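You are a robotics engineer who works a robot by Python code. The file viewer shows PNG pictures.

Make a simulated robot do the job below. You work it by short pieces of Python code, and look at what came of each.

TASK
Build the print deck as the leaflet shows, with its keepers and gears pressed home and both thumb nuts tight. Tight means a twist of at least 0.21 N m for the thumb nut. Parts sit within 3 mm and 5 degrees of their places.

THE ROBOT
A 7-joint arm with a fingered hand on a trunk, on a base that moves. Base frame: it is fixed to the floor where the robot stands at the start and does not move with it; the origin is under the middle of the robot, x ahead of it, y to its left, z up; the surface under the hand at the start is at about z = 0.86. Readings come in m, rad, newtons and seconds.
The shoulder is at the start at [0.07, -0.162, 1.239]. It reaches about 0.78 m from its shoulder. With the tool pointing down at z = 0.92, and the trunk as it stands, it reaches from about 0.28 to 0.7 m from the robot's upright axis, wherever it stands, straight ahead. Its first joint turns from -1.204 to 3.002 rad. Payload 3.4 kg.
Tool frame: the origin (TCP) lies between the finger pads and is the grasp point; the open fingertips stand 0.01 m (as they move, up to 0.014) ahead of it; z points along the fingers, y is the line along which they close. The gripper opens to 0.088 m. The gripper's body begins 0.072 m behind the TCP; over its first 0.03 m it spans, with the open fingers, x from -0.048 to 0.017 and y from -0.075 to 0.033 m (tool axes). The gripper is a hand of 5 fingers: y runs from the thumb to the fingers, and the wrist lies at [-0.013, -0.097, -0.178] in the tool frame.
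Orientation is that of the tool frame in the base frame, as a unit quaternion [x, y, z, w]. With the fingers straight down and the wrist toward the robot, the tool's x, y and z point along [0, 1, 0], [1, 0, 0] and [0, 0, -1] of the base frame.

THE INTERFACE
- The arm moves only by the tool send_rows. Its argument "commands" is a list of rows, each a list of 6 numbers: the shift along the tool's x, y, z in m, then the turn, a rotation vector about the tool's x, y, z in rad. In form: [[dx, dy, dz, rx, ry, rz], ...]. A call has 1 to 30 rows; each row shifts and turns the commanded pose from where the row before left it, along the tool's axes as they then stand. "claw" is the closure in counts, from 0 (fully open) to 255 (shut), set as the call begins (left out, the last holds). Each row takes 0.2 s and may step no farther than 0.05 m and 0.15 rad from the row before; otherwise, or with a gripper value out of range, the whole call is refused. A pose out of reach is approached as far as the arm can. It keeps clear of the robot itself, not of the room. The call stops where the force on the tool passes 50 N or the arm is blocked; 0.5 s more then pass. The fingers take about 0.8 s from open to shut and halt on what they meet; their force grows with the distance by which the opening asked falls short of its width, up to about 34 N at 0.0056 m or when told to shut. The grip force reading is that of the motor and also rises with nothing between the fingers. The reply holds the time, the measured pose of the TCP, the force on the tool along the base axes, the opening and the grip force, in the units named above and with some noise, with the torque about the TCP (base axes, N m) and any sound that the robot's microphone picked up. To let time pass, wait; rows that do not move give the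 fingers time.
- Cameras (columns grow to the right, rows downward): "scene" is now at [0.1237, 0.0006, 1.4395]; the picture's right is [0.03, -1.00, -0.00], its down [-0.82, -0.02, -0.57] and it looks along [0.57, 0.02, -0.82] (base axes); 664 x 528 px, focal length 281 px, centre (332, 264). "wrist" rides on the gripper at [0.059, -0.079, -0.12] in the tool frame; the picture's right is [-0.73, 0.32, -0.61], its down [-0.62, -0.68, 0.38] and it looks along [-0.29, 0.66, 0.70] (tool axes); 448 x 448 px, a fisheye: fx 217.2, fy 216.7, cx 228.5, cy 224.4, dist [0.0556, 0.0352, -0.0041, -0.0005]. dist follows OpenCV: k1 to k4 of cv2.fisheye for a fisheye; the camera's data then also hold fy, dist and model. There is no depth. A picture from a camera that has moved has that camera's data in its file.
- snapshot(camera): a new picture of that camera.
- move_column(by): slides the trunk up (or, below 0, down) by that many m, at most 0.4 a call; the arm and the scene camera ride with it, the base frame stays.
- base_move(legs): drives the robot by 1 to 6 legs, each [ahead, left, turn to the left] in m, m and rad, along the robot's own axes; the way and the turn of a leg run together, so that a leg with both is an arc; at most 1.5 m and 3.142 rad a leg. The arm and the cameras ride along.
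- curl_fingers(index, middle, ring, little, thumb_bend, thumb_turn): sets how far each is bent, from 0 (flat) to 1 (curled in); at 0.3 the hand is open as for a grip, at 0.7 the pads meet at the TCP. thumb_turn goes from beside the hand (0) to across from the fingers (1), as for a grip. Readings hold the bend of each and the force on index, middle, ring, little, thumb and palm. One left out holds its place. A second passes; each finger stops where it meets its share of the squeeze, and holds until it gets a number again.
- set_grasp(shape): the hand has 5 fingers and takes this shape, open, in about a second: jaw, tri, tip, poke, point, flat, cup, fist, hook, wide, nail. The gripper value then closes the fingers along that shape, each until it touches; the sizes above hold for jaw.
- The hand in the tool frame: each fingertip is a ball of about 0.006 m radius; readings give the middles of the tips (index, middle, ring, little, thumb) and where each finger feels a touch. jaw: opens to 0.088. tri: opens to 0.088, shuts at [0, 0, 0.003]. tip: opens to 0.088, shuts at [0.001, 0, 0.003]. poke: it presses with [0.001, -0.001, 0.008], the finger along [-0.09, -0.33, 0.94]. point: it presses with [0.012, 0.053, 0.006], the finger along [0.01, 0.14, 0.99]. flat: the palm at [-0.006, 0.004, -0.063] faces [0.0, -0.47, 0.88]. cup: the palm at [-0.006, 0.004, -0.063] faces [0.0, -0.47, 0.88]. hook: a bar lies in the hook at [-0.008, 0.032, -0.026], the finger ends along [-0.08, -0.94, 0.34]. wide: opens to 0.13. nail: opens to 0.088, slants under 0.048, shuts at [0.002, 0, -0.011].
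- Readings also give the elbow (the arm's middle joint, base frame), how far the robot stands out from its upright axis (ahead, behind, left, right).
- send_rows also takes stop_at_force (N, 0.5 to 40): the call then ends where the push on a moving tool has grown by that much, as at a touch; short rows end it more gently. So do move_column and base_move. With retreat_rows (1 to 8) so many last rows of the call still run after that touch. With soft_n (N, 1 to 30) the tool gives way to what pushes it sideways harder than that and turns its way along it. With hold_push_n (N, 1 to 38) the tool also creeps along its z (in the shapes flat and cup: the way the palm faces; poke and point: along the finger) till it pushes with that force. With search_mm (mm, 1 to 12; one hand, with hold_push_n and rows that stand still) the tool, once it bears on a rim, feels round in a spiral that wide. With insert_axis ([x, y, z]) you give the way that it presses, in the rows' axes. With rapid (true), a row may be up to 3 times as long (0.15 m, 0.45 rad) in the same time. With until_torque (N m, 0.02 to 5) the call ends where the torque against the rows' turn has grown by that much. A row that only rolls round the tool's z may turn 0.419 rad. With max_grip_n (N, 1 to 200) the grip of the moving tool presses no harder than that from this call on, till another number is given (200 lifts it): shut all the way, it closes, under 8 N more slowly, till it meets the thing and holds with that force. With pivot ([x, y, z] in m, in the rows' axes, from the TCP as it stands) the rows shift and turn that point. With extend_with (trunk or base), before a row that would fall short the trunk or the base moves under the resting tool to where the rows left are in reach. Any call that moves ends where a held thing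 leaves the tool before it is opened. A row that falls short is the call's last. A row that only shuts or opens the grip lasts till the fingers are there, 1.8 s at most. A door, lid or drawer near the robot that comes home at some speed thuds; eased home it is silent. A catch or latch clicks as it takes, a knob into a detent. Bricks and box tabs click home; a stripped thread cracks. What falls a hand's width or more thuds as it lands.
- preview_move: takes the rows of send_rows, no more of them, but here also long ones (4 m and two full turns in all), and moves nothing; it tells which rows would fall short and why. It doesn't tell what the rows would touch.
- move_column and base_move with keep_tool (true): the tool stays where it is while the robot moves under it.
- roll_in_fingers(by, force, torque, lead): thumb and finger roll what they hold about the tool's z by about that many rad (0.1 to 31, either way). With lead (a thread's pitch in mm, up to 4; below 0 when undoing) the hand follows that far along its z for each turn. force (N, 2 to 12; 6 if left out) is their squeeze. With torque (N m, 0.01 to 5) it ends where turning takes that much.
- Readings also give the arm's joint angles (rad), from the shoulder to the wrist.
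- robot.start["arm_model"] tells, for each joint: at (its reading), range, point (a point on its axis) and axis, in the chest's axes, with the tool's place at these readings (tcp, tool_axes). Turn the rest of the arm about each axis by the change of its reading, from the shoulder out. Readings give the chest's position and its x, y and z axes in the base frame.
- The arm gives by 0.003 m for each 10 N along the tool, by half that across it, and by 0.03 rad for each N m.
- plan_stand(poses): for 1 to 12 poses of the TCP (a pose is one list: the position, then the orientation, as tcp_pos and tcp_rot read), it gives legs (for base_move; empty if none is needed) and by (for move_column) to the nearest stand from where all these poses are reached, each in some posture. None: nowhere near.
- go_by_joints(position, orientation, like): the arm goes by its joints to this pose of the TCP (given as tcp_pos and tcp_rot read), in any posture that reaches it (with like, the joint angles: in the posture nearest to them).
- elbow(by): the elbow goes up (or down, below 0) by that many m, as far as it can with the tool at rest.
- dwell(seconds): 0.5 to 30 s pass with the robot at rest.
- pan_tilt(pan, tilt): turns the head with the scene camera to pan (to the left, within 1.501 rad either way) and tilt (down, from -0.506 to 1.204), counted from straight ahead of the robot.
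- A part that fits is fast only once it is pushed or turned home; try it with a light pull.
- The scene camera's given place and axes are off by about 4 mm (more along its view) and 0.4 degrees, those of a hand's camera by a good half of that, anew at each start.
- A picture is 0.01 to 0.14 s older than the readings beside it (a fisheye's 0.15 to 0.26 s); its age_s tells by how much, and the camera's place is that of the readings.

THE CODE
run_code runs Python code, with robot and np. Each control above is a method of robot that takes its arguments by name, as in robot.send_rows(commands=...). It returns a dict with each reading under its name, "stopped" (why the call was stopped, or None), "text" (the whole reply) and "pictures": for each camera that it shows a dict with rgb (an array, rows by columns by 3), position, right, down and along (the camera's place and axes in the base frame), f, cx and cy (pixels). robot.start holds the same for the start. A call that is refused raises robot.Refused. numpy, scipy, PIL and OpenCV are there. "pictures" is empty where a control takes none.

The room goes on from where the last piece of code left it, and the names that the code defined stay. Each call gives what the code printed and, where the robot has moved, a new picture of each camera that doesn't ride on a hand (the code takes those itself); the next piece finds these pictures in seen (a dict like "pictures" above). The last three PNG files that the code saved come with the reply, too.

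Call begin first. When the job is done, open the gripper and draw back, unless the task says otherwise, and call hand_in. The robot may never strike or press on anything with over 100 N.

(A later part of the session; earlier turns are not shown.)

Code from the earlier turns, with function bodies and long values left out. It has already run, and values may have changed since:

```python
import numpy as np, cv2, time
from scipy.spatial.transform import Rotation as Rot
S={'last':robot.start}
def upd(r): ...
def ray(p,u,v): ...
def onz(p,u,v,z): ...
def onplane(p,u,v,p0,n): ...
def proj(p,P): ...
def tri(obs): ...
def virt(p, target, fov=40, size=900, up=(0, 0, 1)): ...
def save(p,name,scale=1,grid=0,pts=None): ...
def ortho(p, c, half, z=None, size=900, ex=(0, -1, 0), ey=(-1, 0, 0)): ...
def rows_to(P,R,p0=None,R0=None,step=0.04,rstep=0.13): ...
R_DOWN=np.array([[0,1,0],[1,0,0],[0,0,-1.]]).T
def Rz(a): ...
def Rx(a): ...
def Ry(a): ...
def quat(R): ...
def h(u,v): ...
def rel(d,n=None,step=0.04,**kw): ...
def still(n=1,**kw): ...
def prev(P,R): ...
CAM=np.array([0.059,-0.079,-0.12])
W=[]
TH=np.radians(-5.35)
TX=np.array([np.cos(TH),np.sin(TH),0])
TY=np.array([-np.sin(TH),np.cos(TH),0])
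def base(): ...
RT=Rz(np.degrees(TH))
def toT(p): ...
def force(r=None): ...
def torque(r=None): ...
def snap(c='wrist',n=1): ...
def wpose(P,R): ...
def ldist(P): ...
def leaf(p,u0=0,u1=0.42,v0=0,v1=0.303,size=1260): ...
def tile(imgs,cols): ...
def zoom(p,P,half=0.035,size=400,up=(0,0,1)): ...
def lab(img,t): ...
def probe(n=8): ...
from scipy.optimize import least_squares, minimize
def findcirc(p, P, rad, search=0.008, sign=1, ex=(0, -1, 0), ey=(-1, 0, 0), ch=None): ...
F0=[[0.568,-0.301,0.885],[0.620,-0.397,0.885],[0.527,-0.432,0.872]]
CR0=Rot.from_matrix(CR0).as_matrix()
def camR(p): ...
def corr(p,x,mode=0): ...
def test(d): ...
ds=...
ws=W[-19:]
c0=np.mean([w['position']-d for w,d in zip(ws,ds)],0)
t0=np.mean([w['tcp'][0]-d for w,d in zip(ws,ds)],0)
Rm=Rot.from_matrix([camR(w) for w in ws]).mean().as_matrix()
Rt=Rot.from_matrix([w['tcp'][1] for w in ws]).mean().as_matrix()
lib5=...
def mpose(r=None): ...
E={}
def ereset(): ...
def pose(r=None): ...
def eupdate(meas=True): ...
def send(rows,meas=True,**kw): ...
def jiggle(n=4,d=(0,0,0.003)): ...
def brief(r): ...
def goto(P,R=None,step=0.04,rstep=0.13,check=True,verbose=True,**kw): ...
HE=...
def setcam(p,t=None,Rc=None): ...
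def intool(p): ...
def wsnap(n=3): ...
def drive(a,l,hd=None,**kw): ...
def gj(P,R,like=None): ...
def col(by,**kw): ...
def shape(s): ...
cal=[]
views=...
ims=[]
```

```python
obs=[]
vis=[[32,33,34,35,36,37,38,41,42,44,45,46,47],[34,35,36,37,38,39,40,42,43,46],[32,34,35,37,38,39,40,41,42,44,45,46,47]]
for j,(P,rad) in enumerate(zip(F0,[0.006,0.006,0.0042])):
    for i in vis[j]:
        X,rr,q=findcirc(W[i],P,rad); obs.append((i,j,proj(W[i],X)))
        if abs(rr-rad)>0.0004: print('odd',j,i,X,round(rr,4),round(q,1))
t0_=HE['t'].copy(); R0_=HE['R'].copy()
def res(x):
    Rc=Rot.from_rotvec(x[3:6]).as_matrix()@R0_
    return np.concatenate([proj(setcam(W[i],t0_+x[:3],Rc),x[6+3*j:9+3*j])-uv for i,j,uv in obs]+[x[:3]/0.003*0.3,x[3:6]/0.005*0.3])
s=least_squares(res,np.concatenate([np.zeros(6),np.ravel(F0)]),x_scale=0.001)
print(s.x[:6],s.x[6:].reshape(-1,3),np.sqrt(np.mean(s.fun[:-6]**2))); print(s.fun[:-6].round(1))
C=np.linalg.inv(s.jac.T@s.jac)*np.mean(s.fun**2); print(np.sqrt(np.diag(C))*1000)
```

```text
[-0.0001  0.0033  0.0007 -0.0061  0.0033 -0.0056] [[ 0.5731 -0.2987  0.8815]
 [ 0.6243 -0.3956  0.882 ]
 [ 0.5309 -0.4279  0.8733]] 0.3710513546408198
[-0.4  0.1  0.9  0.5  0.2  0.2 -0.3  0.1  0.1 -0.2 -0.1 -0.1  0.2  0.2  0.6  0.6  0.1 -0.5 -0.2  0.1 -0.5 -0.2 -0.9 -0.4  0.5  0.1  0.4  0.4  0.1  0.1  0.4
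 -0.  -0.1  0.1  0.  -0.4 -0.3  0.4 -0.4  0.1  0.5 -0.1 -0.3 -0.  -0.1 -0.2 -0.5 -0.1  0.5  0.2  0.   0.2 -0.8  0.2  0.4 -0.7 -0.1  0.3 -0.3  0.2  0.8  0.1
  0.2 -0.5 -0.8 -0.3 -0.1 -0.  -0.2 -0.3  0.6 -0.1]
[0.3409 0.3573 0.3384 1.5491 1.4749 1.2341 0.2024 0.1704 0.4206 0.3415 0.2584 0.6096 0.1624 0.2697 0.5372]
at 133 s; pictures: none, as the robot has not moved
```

```python
HE['t']=t0_+s.x[:3]; HE['R']=Rot.from_rotvec(s.x[3:6]).as_matrix()@R0_
print(HE)
for i in range(len(W)):
    if 'meas' in W[i]: W[i]=setcam(W[i])
goto([0.52,-0.2,1.0],R_DOWN)
def draw(v,polys=(),pts=(),circ=(),color=(0,255,0)):
    img=np.ascontiguousarray(v['rgb'].copy())
    for pl in polys:
        uv=proj(v,np.array(pl)); cv2.polylines(img,[np.round(uv*16).astype(np.int32)],False,color,1,cv2.LINE_AA,4)
    for P in pts:
        u,w=proj(v,P); cv2.drawMarker(img,(int(round(u)),int(round(w))),color,cv2.MARKER_CROSS,8,1)
    for P,rad in circ:
        u,w=proj(v,P); rr=rad*v['f']/((np.array(P)-v['position'])@v['along']); cv2.circle(img,(int(u*16),int(w*16)),int(rr*16),color,1,cv2.LINE_AA,4)
    return img
ims=[]
for sh in ('jaw','tip','nail'):
    shape(sh)
    for cl in (0,128,190,255):
        r=still(4,claw=cl); c=wsnap(2); print(sh,cl,r['gripper_width'],r['fingertips'],r['bend'])
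        v=zoom(intool(c),[0,0,0],0.065,400,up=(0,0,-1)); ims.append(lab(draw(v,circ=[(t,0.006) for t in c['tips']],pts=[[0,0,0]]),sh+str(cl)))
still(3,claw=0)
save(tile(ims,4),'t.png')
```

```text
{'t': array([ 0.0596, -0.077 , -0.1199]), 'R': array([[-0.7276, -0.6253, -0.2821],
       [ 0.3227, -0.6748,  0.6637],
       [-0.6054,  0.3919,  0.6928]])}
goto est [ 0.52   -0.1999  1.0001] meas-est [-0.   0.6  1.1] F [-0.3 -0.4 -0.1] T [-0.01  0.02  0.  ] w 0.0807 ff 0.1 stop None
jaw 0 0.0809 [[0.0049, 0.0486, 0.0023], [-0.0091, 0.05, 0.0025], [-0.0235, 0.0496, -0.0005], [-0.0349, 0.0462, -0.0157], [0.0002, -0.0492, 0.0009]] [0.3, 0.3, 0.3, 0.33, 0.35, 0.97]
jaw 128 0.0437 [[0.0054, 0.0284, 0.0031], [-0.0089, 0.028, 0.0025], [-0.0227, 0.0277, -0.0002], [-0.036, 0.0301, -0.0109], [0.0005, -0.0272, 0.0022]] [0.5, 0.5, 0.5, 0.5, 0.5, 1.0]
jaw 190 0.0208 [[0.0049, 0.0174, 0.0042], [-0.0093, 0.0171, 0.0036], [-0.0226, 0.0163, -0.0003], [-0.0357, 0.0201, -0.0101], [-0.0001, -0.0176, 0.0031]] [0.6, 0.6, 0.6, 0.59, 0.6, 1.0]
jaw 255 0.0002 [[0.005, -0.0012, 0.0026], [-0.0094, 0.0022, 0.0019], [-0.0235, 0.0029, -0.0002], [-0.0346, 0.0045, -0.0097], [-0.0006, 0.0059, -0.0018]] [0.72, 0.71, 0.71, 0.71, 0.78, 1.0]
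tip 0 0.0873 [[0.0002, 0.0491, 0.0021], [-0.0079, -0.0036, -0.04], [-0.0209, -0.0064, -0.046], [-0.0306, -0.0067, -0.0505], [0.0003, -0.051, 0.0015]] [0.3, 0.93, 0.95, 0.96, 0.3, 0.97]
tip 128 0.0427 [[0.0004, 0.0278, 0.0027], [-0.0075, -0.0036, -0.0385], [-0.0209, -0.0064, -0.046], [-0.0314, -0.0069, -0.0521], [-0.0003, -0.0281, 0.0021]] [0.5, 0.93, 0.95, 0.97, 0.51, 1.0]
tip 190 0.0232 [[0.0003, 0.0174, 0.0027], [-0.0062, -0.0033, -0.0391], [-0.0209, -0.0064, -0.046], [-0.0314, -0.0069, -0.0521], [0.0, -0.018, 0.0021]] [0.6, 0.93, 0.95, 0.96, 0.59, 1.0]
tip 255 0.0001 [[0.0033, -0.0065, -0.0008], [-0.0085, -0.0031, -0.04], [-0.0207, -0.006, -0.0462], [-0.0298, -0.0071, -0.0517], [-0.0045, 0.0034, 0.0001]] [0.74, 0.93, 0.95, 0.96, 0.79, 1.0]
nail 0 0.0824 [[0.0003, 0.0495, 0.0012], [-0.0067, -0.0032, -0.0388], [-0.0207, -0.006, -0.0462], [-0.0298, -0.0071, -0.0517], [0.0002, -0.0502, 0.0007]] [0.3, 0.93, 0.95, 0.96, 0.35, 0.98]
nail 128 0.0437 [[0.0007, 0.0266, -0.0113], [-0.0077, -0.0026, -0.0396], [-0.0207, -0.006, -0.0462], [-0.0311, -0.0076, -0.0515], [0.0014, -0.0294, -0.013]] [0.58, 0.93, 0.95, 0.96, 0.38, 1.0]
nail 190 0.0237 [[0.0018, 0.0182, -0.0108], [-0.007, -0.0029, -0.0394], [-0.0215, -0.0062, -0.0465], [-0.0311, -0.0076, -0.0515], [0.0023, -0.0179, -0.0119]] [0.71, 0.93, 0.95, 0.96, 0.5, 1.0]
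nail 255 0.0 [[0.004, 0.0011, -0.0106], [-0.0072, -0.0027, -0.0443], [-0.0208, -0.006, -0.0505], [-0.0299, -0.0072, -0.0549], [0.0022, -0.0047, -0.0118]] [0.77, 0.96, 0.98, 0.99, 0.55, 1.0]
at 163 s; pictures: scene, t.png
```

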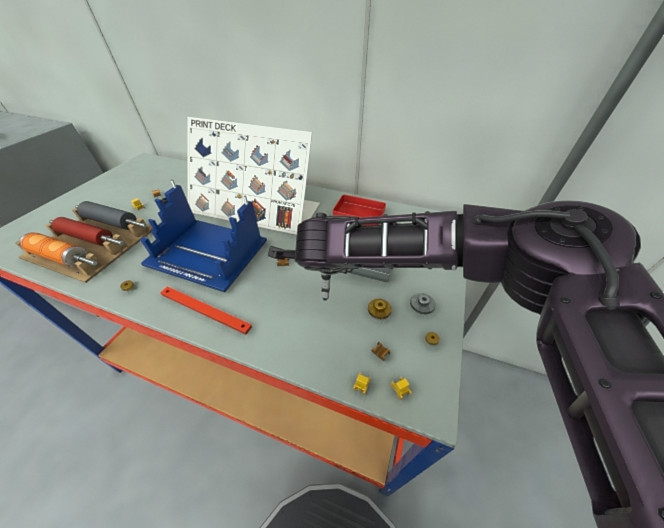

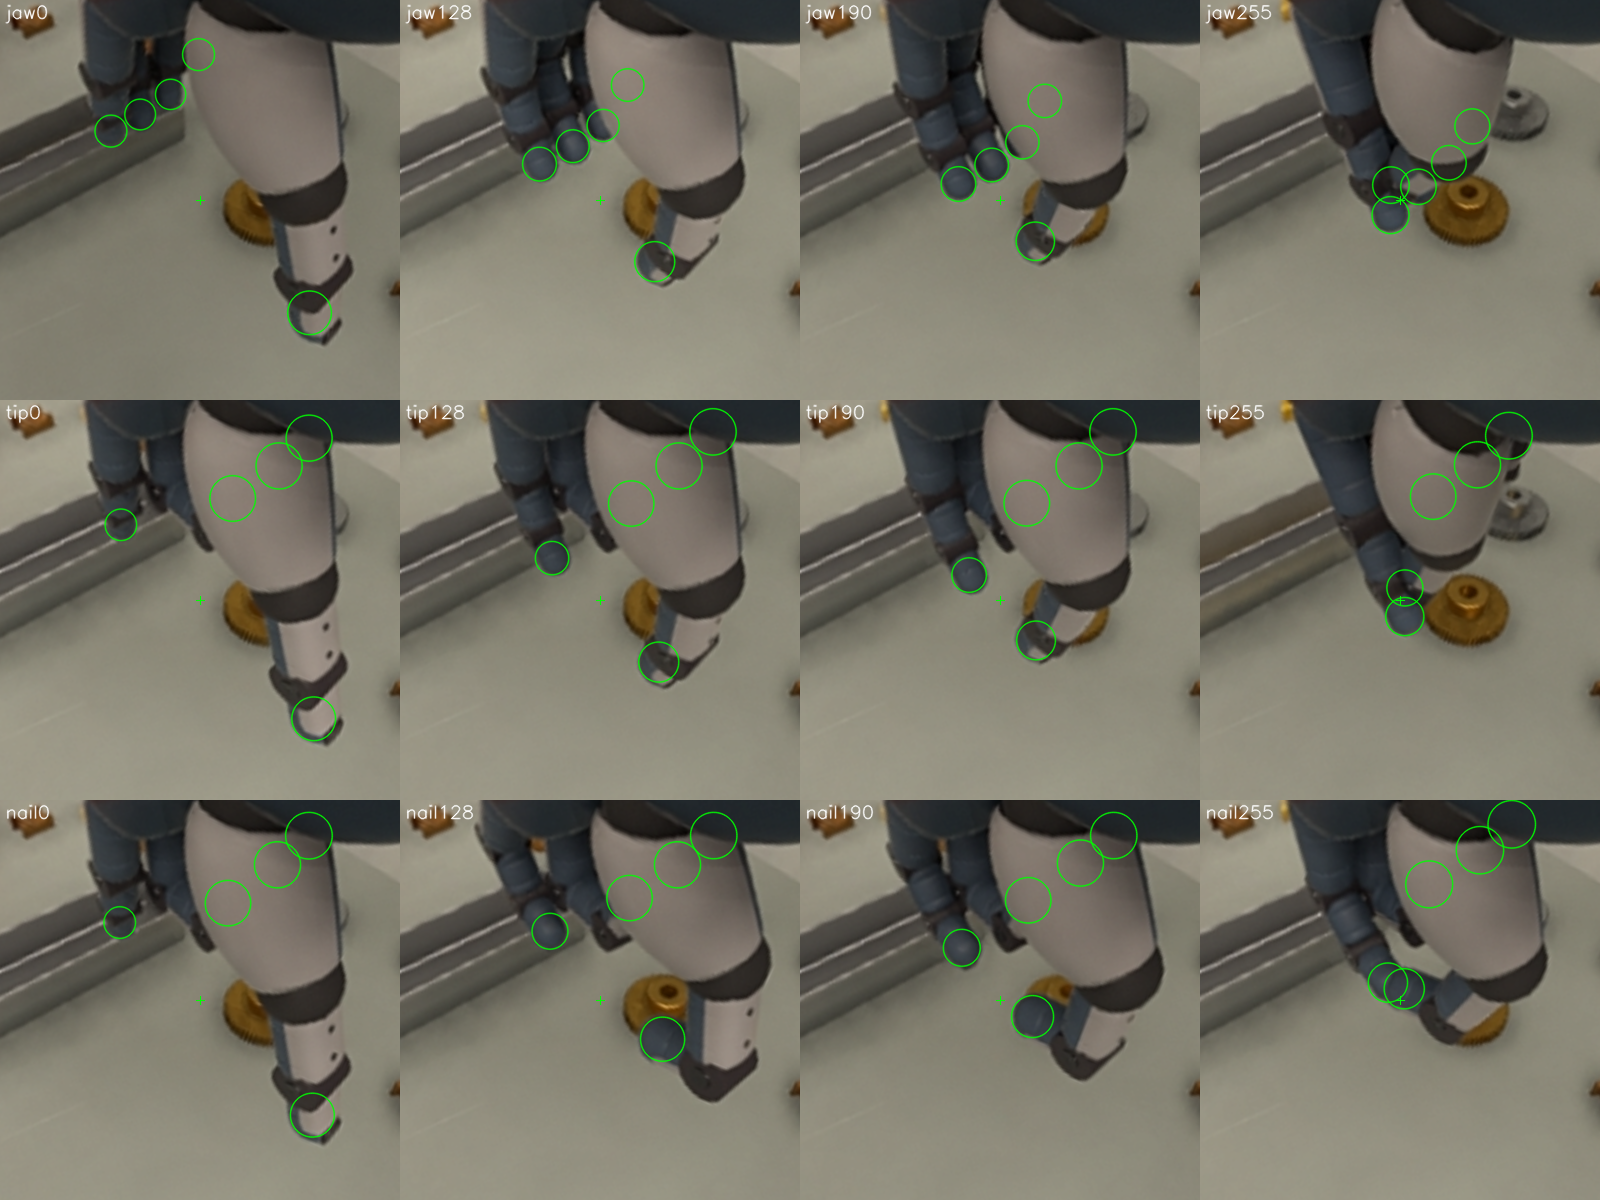

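```python
shape('tip'); still(3,claw=128)
goto([0.52,-0.17,0.885],R_DOWN)
r=rel([0,0,-0.025],n=10,stop_at_force=2); print(r['text'])
r=still(2); print(brief(r))
r=rel([0,0,0.01]); print(brief(r)); jiggle(6); print(brief(S['last']))
goto([0.52,-0.17,0.95],R_DOWN)
ims=[]
for z in (0.870,0.874,0.878):
  for i in (32,33,36,39,41,45):
    ims.append(lab(ortho(W[i],[0.462,-0.33,z],0.025,size=250),'%d %.3f'%(i,z)))
save(tile(ims,6),'t.png')
```

```text
goto est [ 0.5202 -0.17    0.8849] meas-est [ 1.6  0.3 -1.4] F [0.3 0.1 0.3] T [-0.02 -0.02 -0.01] w 0.0429 ff 0.1 stop None
clock: 168.8
tcp_pos: [0.5023, -0.2178, 0.8707]
tcp_rot: [0.739, 0.674, -0.001, 0.002]
contact_force: [0.3, -0.3, 1.4]
torque: [0.02, 0.01, 0.0]
gripper_width: 0.0433
finger_force: 0.0
shape: tip
bend: [0.5, 0.93, 0.95, 0.96, 0.51, 1.0]
finger forces: [0.5, 0.0, 0.0, 0.0, 0.7, 0.0]
fingertips: [[0.0001, 0.0279, 0.0033], [-0.0064, -0.0029, -0.0395], [-0.0205, -0.0067, -0.0456], [-0.031, -0.0069, -0.0528], [-0.0001, -0.0285, 0.0033]]
touch: [[0.003, 0.0298, 0.0103], -, -, -, [0.0035, -0.0321, 0.0098]]
joint angles: [1.154, -0.18, -1.721, 1.222, 0.539, -1.354, 1.611]
elbow: [0.3265, -0.4632, 1.112]
joints allow a turn about the tool's z of: [0.349, -1.047]
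trunk travel left (down, up): [-0.721, 0.219]
robot x, y, heading: [-0.0085, -0.3532, -0.091]
stands out: [0.537, 0.261, 0.261, 0.261]
chest position: [-0.0041, -0.3543, 1.2358]
chest axes: [[0.9957, -0.0922, -0.0007], [0.0922, 0.9957, 0.0002], [0.0007, -0.0003, 1.0]]
head pan, tilt: [0.351, 0.798]
stopped in row 8: the force on the tool changed by as much as was asked; the commanded pose now lies on the row's line, as far along as the tool got
est [ 0.5204 -0.17    0.8707] meas-est [0.1 0.  0. ] F [-0.8  0.5  1.7] T [ 0.01  0.01 -0.02] w 0.0435 ff 0.1 stop None
est [ 0.5199 -0.1693  0.8806] meas-est [-0.6  0.8 -0.2] F [-0.8  0.5 -0.3] T [-0.    0.03 -0.03] w 0.0439 ff 0.0 stop None
est [ 0.5199 -0.1697  0.8797] meas-est [ 0.5  0.7 -0.8] F [ 1.  -0.3  0.5] T [-0.01  0.01  0.01] w 0.0445 ff 0.0 stop None
goto est [ 0.5201 -0.17    0.9498] meas-est [ 0.9 -0.3 -1.2] F [ 0.5 -0.2 -0.2] T [-0.01 -0.01 -0.01] w 0.0441 ff 0.0 stop None
at 174 s; pictures: scene, t.png
```

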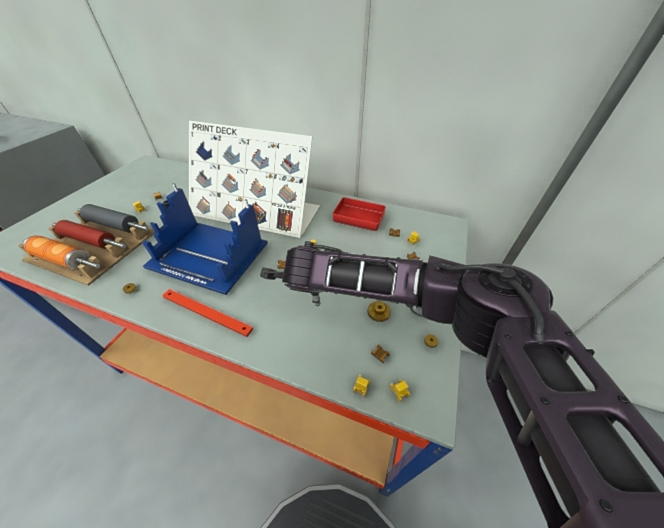

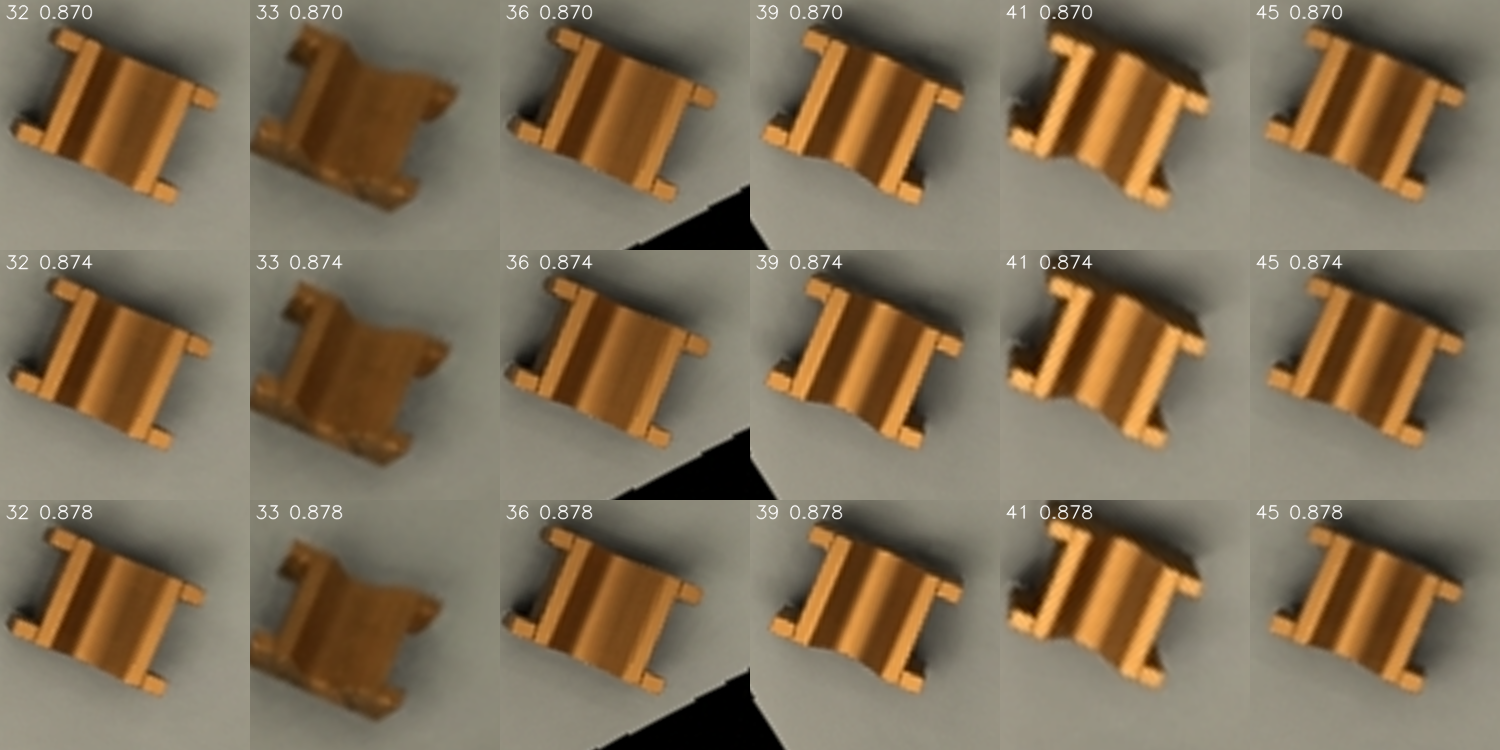

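```python
shape('fist')
trayv=[]
goto([0.55,-0.25,1.0],R_DOWN)
drive(0.03,-0.1)
for P,yaw,pit in [([0.70,-0.2,0.98],0,0),([0.74,-0.22,0.98],0,-15),([0.74,-0.12,0.98],-20,-15),([0.66,-0.3,0.98],0,0)]:
    try:
        goto(P,Rz(yaw)@Ry(pit)@R_DOWN,verbose=False); jiggle(4); trayv.append(wsnap(2))
    except RuntimeError as e: print(P,e)
save(tile([lab(ortho(c,[0.715,-0.185,0.89],(0.12,0.06),size=720),c['id']) for c in trayv],2),'t.png')
save(tile([c['rgb'] for c in trayv],2),'t2.png')
```

```text
goto est [ 0.5501 -0.2501  0.9999] meas-est [ 1.1 -0.8 -1. ] F [ 0.3 -0.6 -0.9] T [-0.01 -0.01 -0.01] w 0.0 ff 0.1 stop None
drive None a,l,hd 0.0365 -0.0999 -5.61 est [0.5566 0.0043 0.9995] meas-est [0. 0. 0.] F [ 1.  -0.   0.3] T [-0.03 -0.02  0.  ] w 0.0 ff 0.0 stop None
at 195 s; pictures: scene, t.png, t2.png
```

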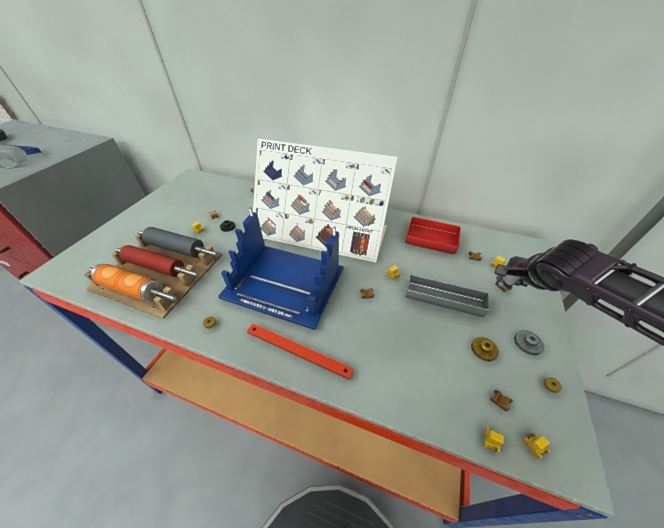

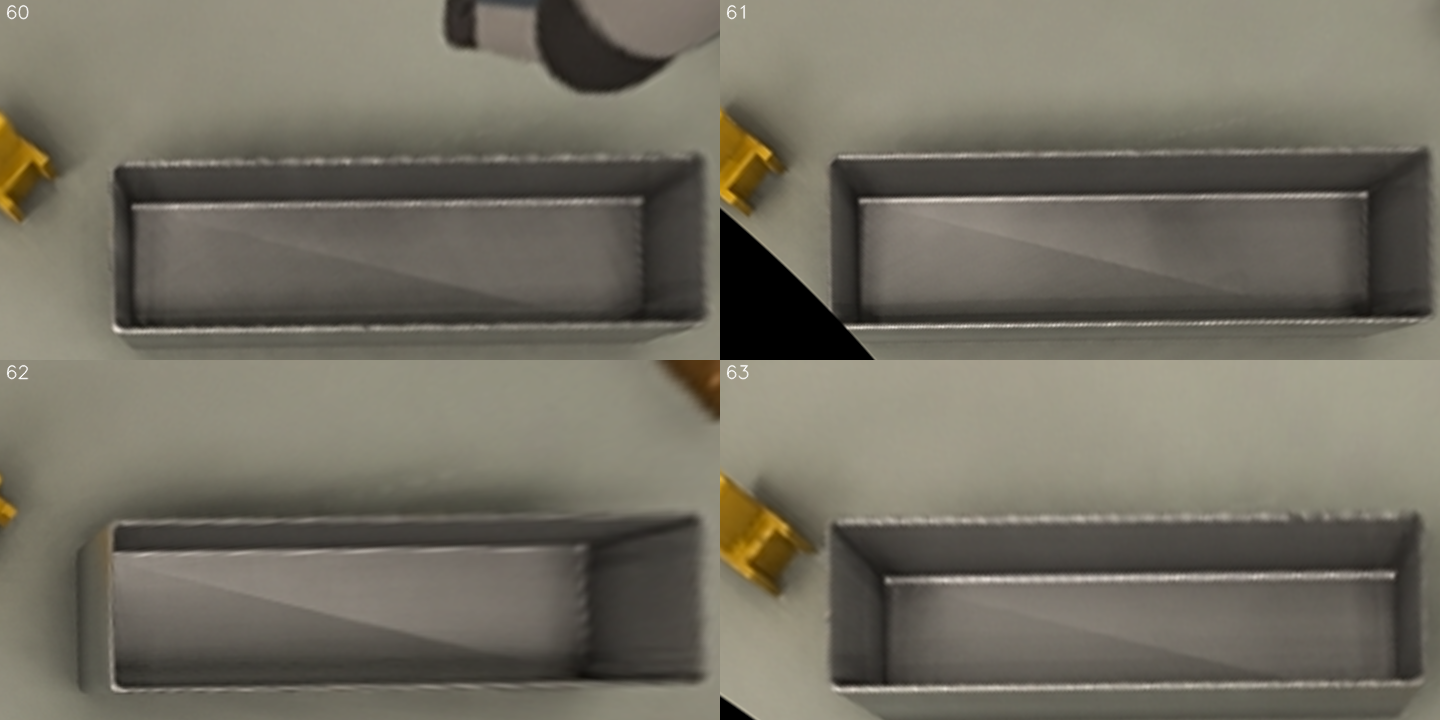

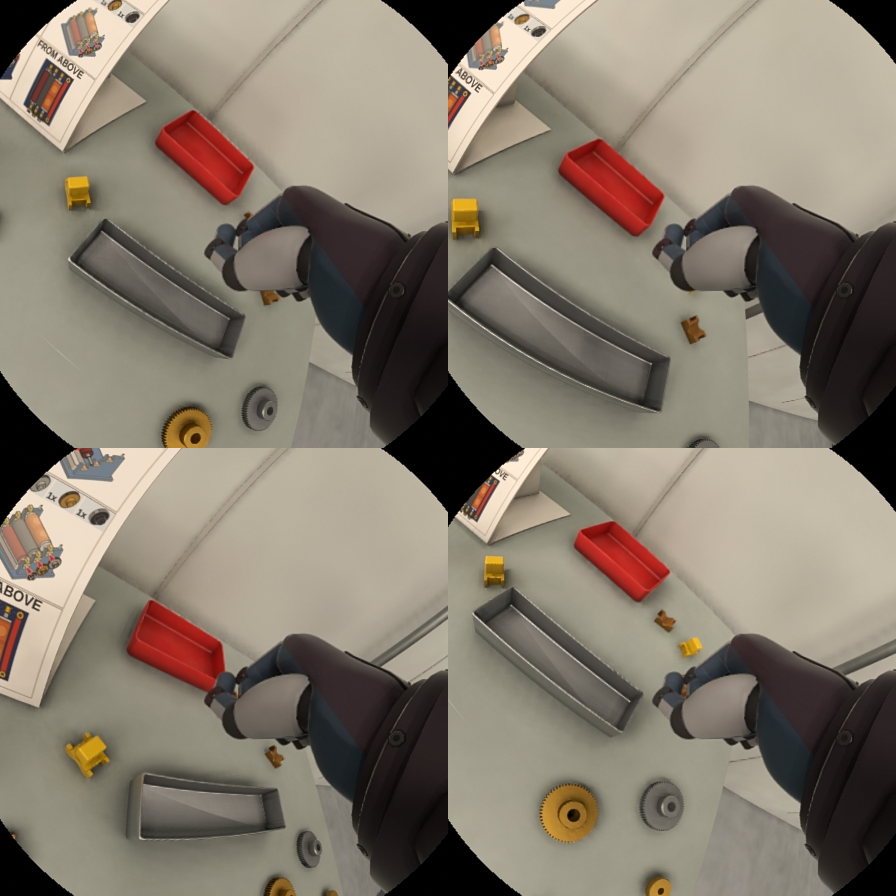

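```python
print(findcirc(W[63],[0.5731,-0.2987,0.8815],0.006),findcirc(W[63],[0.6243,-0.3956,0.882],0.006))
goto([0.55,-0.25,1.15],R_DOWN)
drive(0.035,0.33)
upd(robot.pan_tilt(pan=-0.1,tilt=0.9))
fv=[]
for P,yaw,pit in [([0.62,0.17,1.08],0,0),([0.68,0.05,1.08],0,0),([0.68,0.29,1.08],0,0),([0.60,0.22,0.97],0,0),([0.55,0.22,0.97],0,0),([0.62,0.25,0.98],60,0),([0.60,0.22,1.0],-45,0),([0.60,0.22,1.09],0,0)]:
    try:
        goto(P,Rz(yaw)@Ry(pit)@R_DOWN,verbose=False); jiggle(4); fv.append(wsnap(3))
        if len(fv)==3: goto([0.62,0.22,1.08],verbose=False)
    except RuntimeError as e: print(P,e)
    if len(fv)==3: break
save(tile([cv2.resize(c['rgb'],None,fx=1.5,fy=1.5,interpolation=cv2.INTER_CUBIC) for c in fv],2),'t2.png')
```

```text
(array([ 0.5739, -0.2983,  0.8815]), np.float64(0.005970513835719353), np.float64(8.15654001933611)) (array([ 0.6252, -0.3945,  0.882 ]), np.float64(0.005775572047719355), np.float64(5.393602553847642))
goto est [ 0.55 -0.25  1.15] meas-est [-0.3  0.2 -0.3] F [-0.1 -0.  -0.4] T [-0.01  0.03 -0.01] w 0.0 ff 0.1 stop None
drive None a,l,hd 0.0317 0.3338 -5.39 est [0.5464 0.1776 1.1488] meas-est [0. 0. 0.] F [-0.2  0.2 -1.2] T [0.04 0.01 0.  ] w 0.0 ff 0.1 stop None
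at 214 s; pictures: scene, t2.png
```

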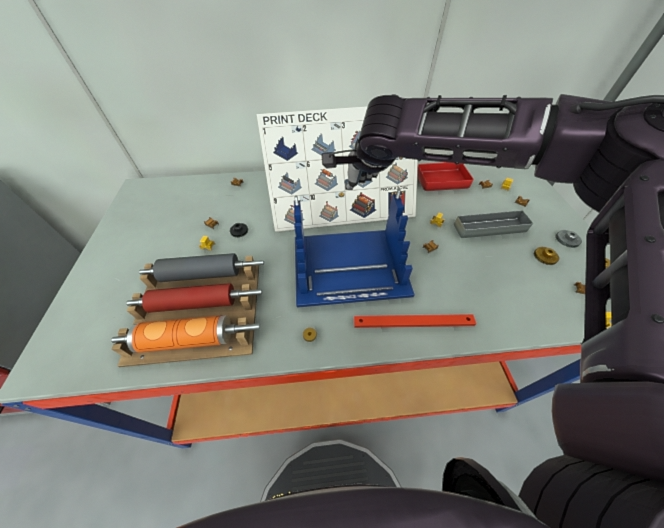

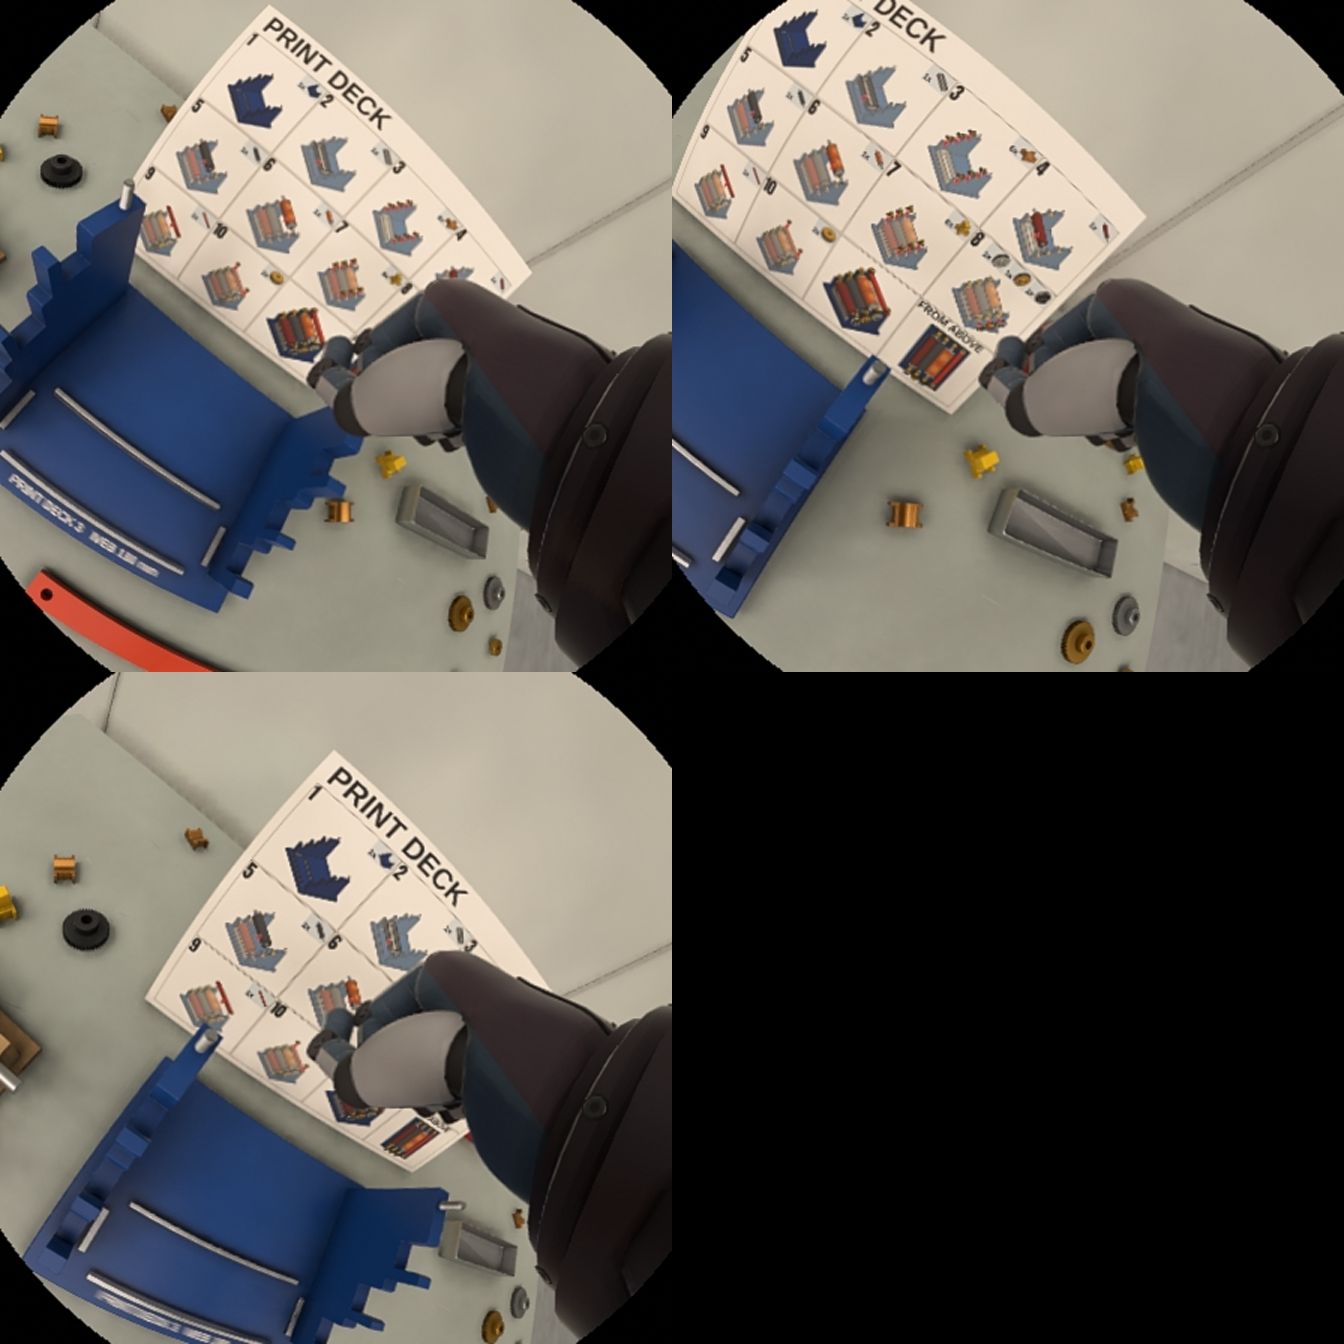

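```python
def view(P,yaw=0,pit=0,rol=0,j=4,n=3):
    goto(P,Rz(yaw)@Ry(pit)@Rx(rol)@R_DOWN,verbose=False); jiggle(j); return wsnap(n)
goto([0.6,0.2,1.1],R_DOWN)
for P,yaw,pit in [([0.60,0.20,0.97],0,0),([0.56,0.20,0.94],0,0),([0.60,0.24,0.98],45,0),([0.62,0.27,0.97],75,0),([0.60,0.22,1.08],75,0),([0.62,0.03,1.08],75,0),([0.62,0.03,0.95],75,0),([0.58,0.0,0.95],45,0),([0.58,0.0,1.1],30,0)]:
    try:
        fv.append(view(P,yaw,pit))
    except RuntimeError as e: print(P,e); break
print([c['id'] for c in fv])
save(tile([lab(c['rgb'].copy(),c['id']) for c in fv[3:]],3),'t2.png')
```

```text
goto est [0.5999 0.2001 1.1   ] meas-est [-1.3  0.9 -0.1] F [ 0.8 -0.2 -0.9] T [-0.    0.01 -0.02] w 0.0 ff 0.1 stop None
[64, 65, 66, 67, 68, 69, 70, 71, 72, 73, 74, 75]
at 248 s; pictures: scene, t2.png
```

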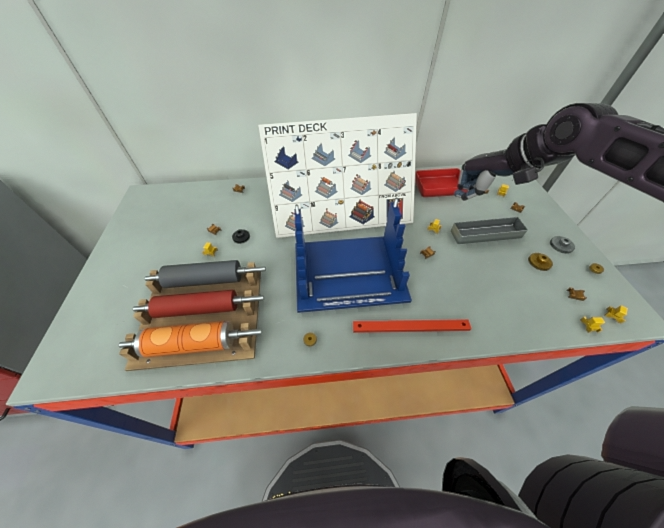

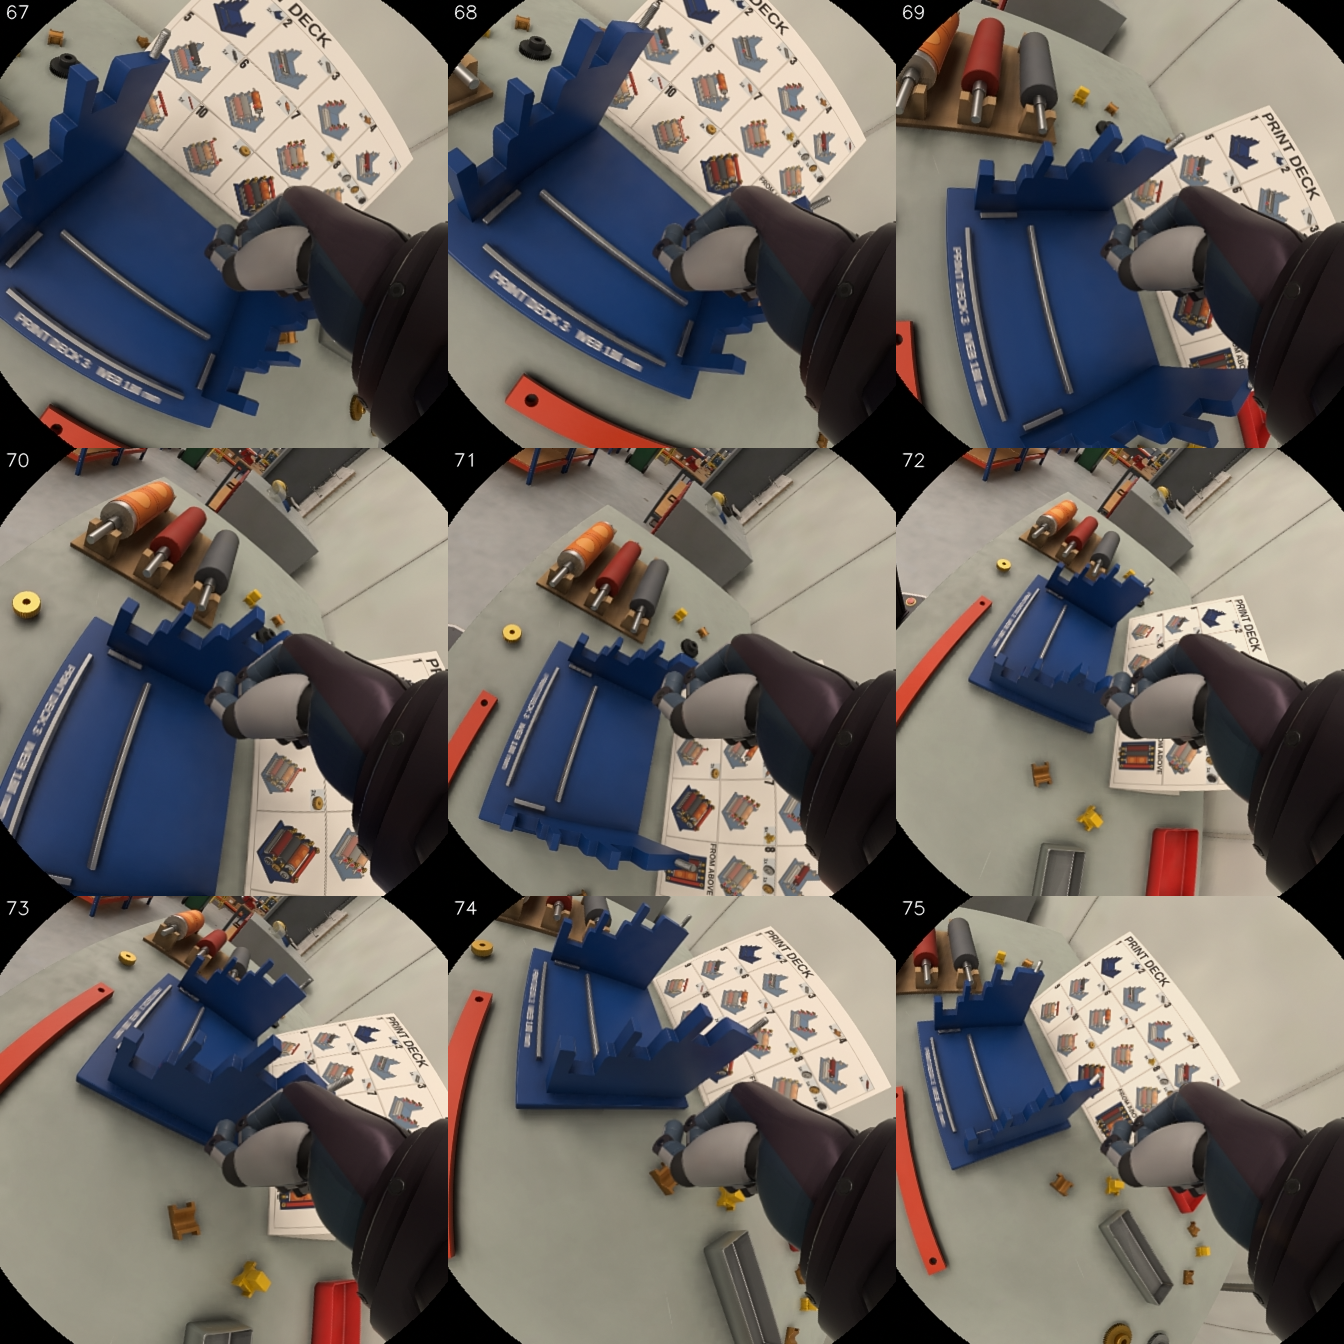

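```python
def gridimg(p,c,half,size,ex,ey,step=0.01,gain=1.0,lines=False):
    img=ortho(p,c,half,size=size,ex=ex,ey=ey)
    if gain!=1: img=np.clip(255*(img/255.)**(1/gain),0,255).astype(np.uint8)
    img=np.ascontiguousarray(img); H,Wd=img.shape[:2]; hx,hy=(half,half) if np.isscalar(half) else half
    c=np.array(c,float);ex=np.array(ex,float);ey=np.array(ey,float)
    ax=np.argmax(abs(ex)); ay=np.argmax(abs(ey))
    for val in np.arange(np.ceil((c[ax]-hx)/step),np.floor((c[ax]+hx)/step)+1)*step:
        u=int(round(((val-c[ax])*np.sign(ex[ax])+hx)/(2*hx)*(Wd-1)))
        cv2.line(img,(u,H-8),(u,H),(255,255,0),1); cv2.putText(img,'%d'%round(val*1000),(u-12,H-11),cv2.FONT_HERSHEY_SIMPLEX,0.35,(255,255,0),1,cv2.LINE_AA)
        if lines: img[::6,min(max(u,0),Wd-1)]=(255,255,0)
    for val in np.arange(np.ceil((c[ay]-hy)/step),np.floor((c[ay]+hy)/step)+1)*step:
        v=int(round(((val-c[ay])*np.sign(ey[ay])+hy)/(2*hy)*(H-1)))
        cv2.line(img,(0,v),(8,v),(255,255,0),1); cv2.putText(img,'%d'%round(val*1000),(10,v+4),cv2.FONT_HERSHEY_SIMPLEX,0.35,(255,255,0),1,cv2.LINE_AA)
        if lines: img[min(max(v,0),H-1),::6]=(255,255,0)
    return lab(img,p.get('id',''))
save(tile([gridimg(W[i],[0.6,0.10,0.95],(0.12,0.1),720,(1,0,0),(0,0,-1),gain=1.6,lines=True) for i in (73,74)]+[gridimg(W[i],[0.6,0.34,0.95],(0.12,0.1),720,(1,0,0),(0,0,-1),gain=1.6,lines=True) for i in (69,67)],2),'t.png')
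save(tile([gridimg(W[i],[0.59,0.228,0.872],(0.16,0.12),800,(0,-1,0),(-1,0,0),gain=1.6,lines=False) for i in (64,67,69,71)],2),'t2.png')
```

```text
at 248 s; pictures: t.png, t2.png
```

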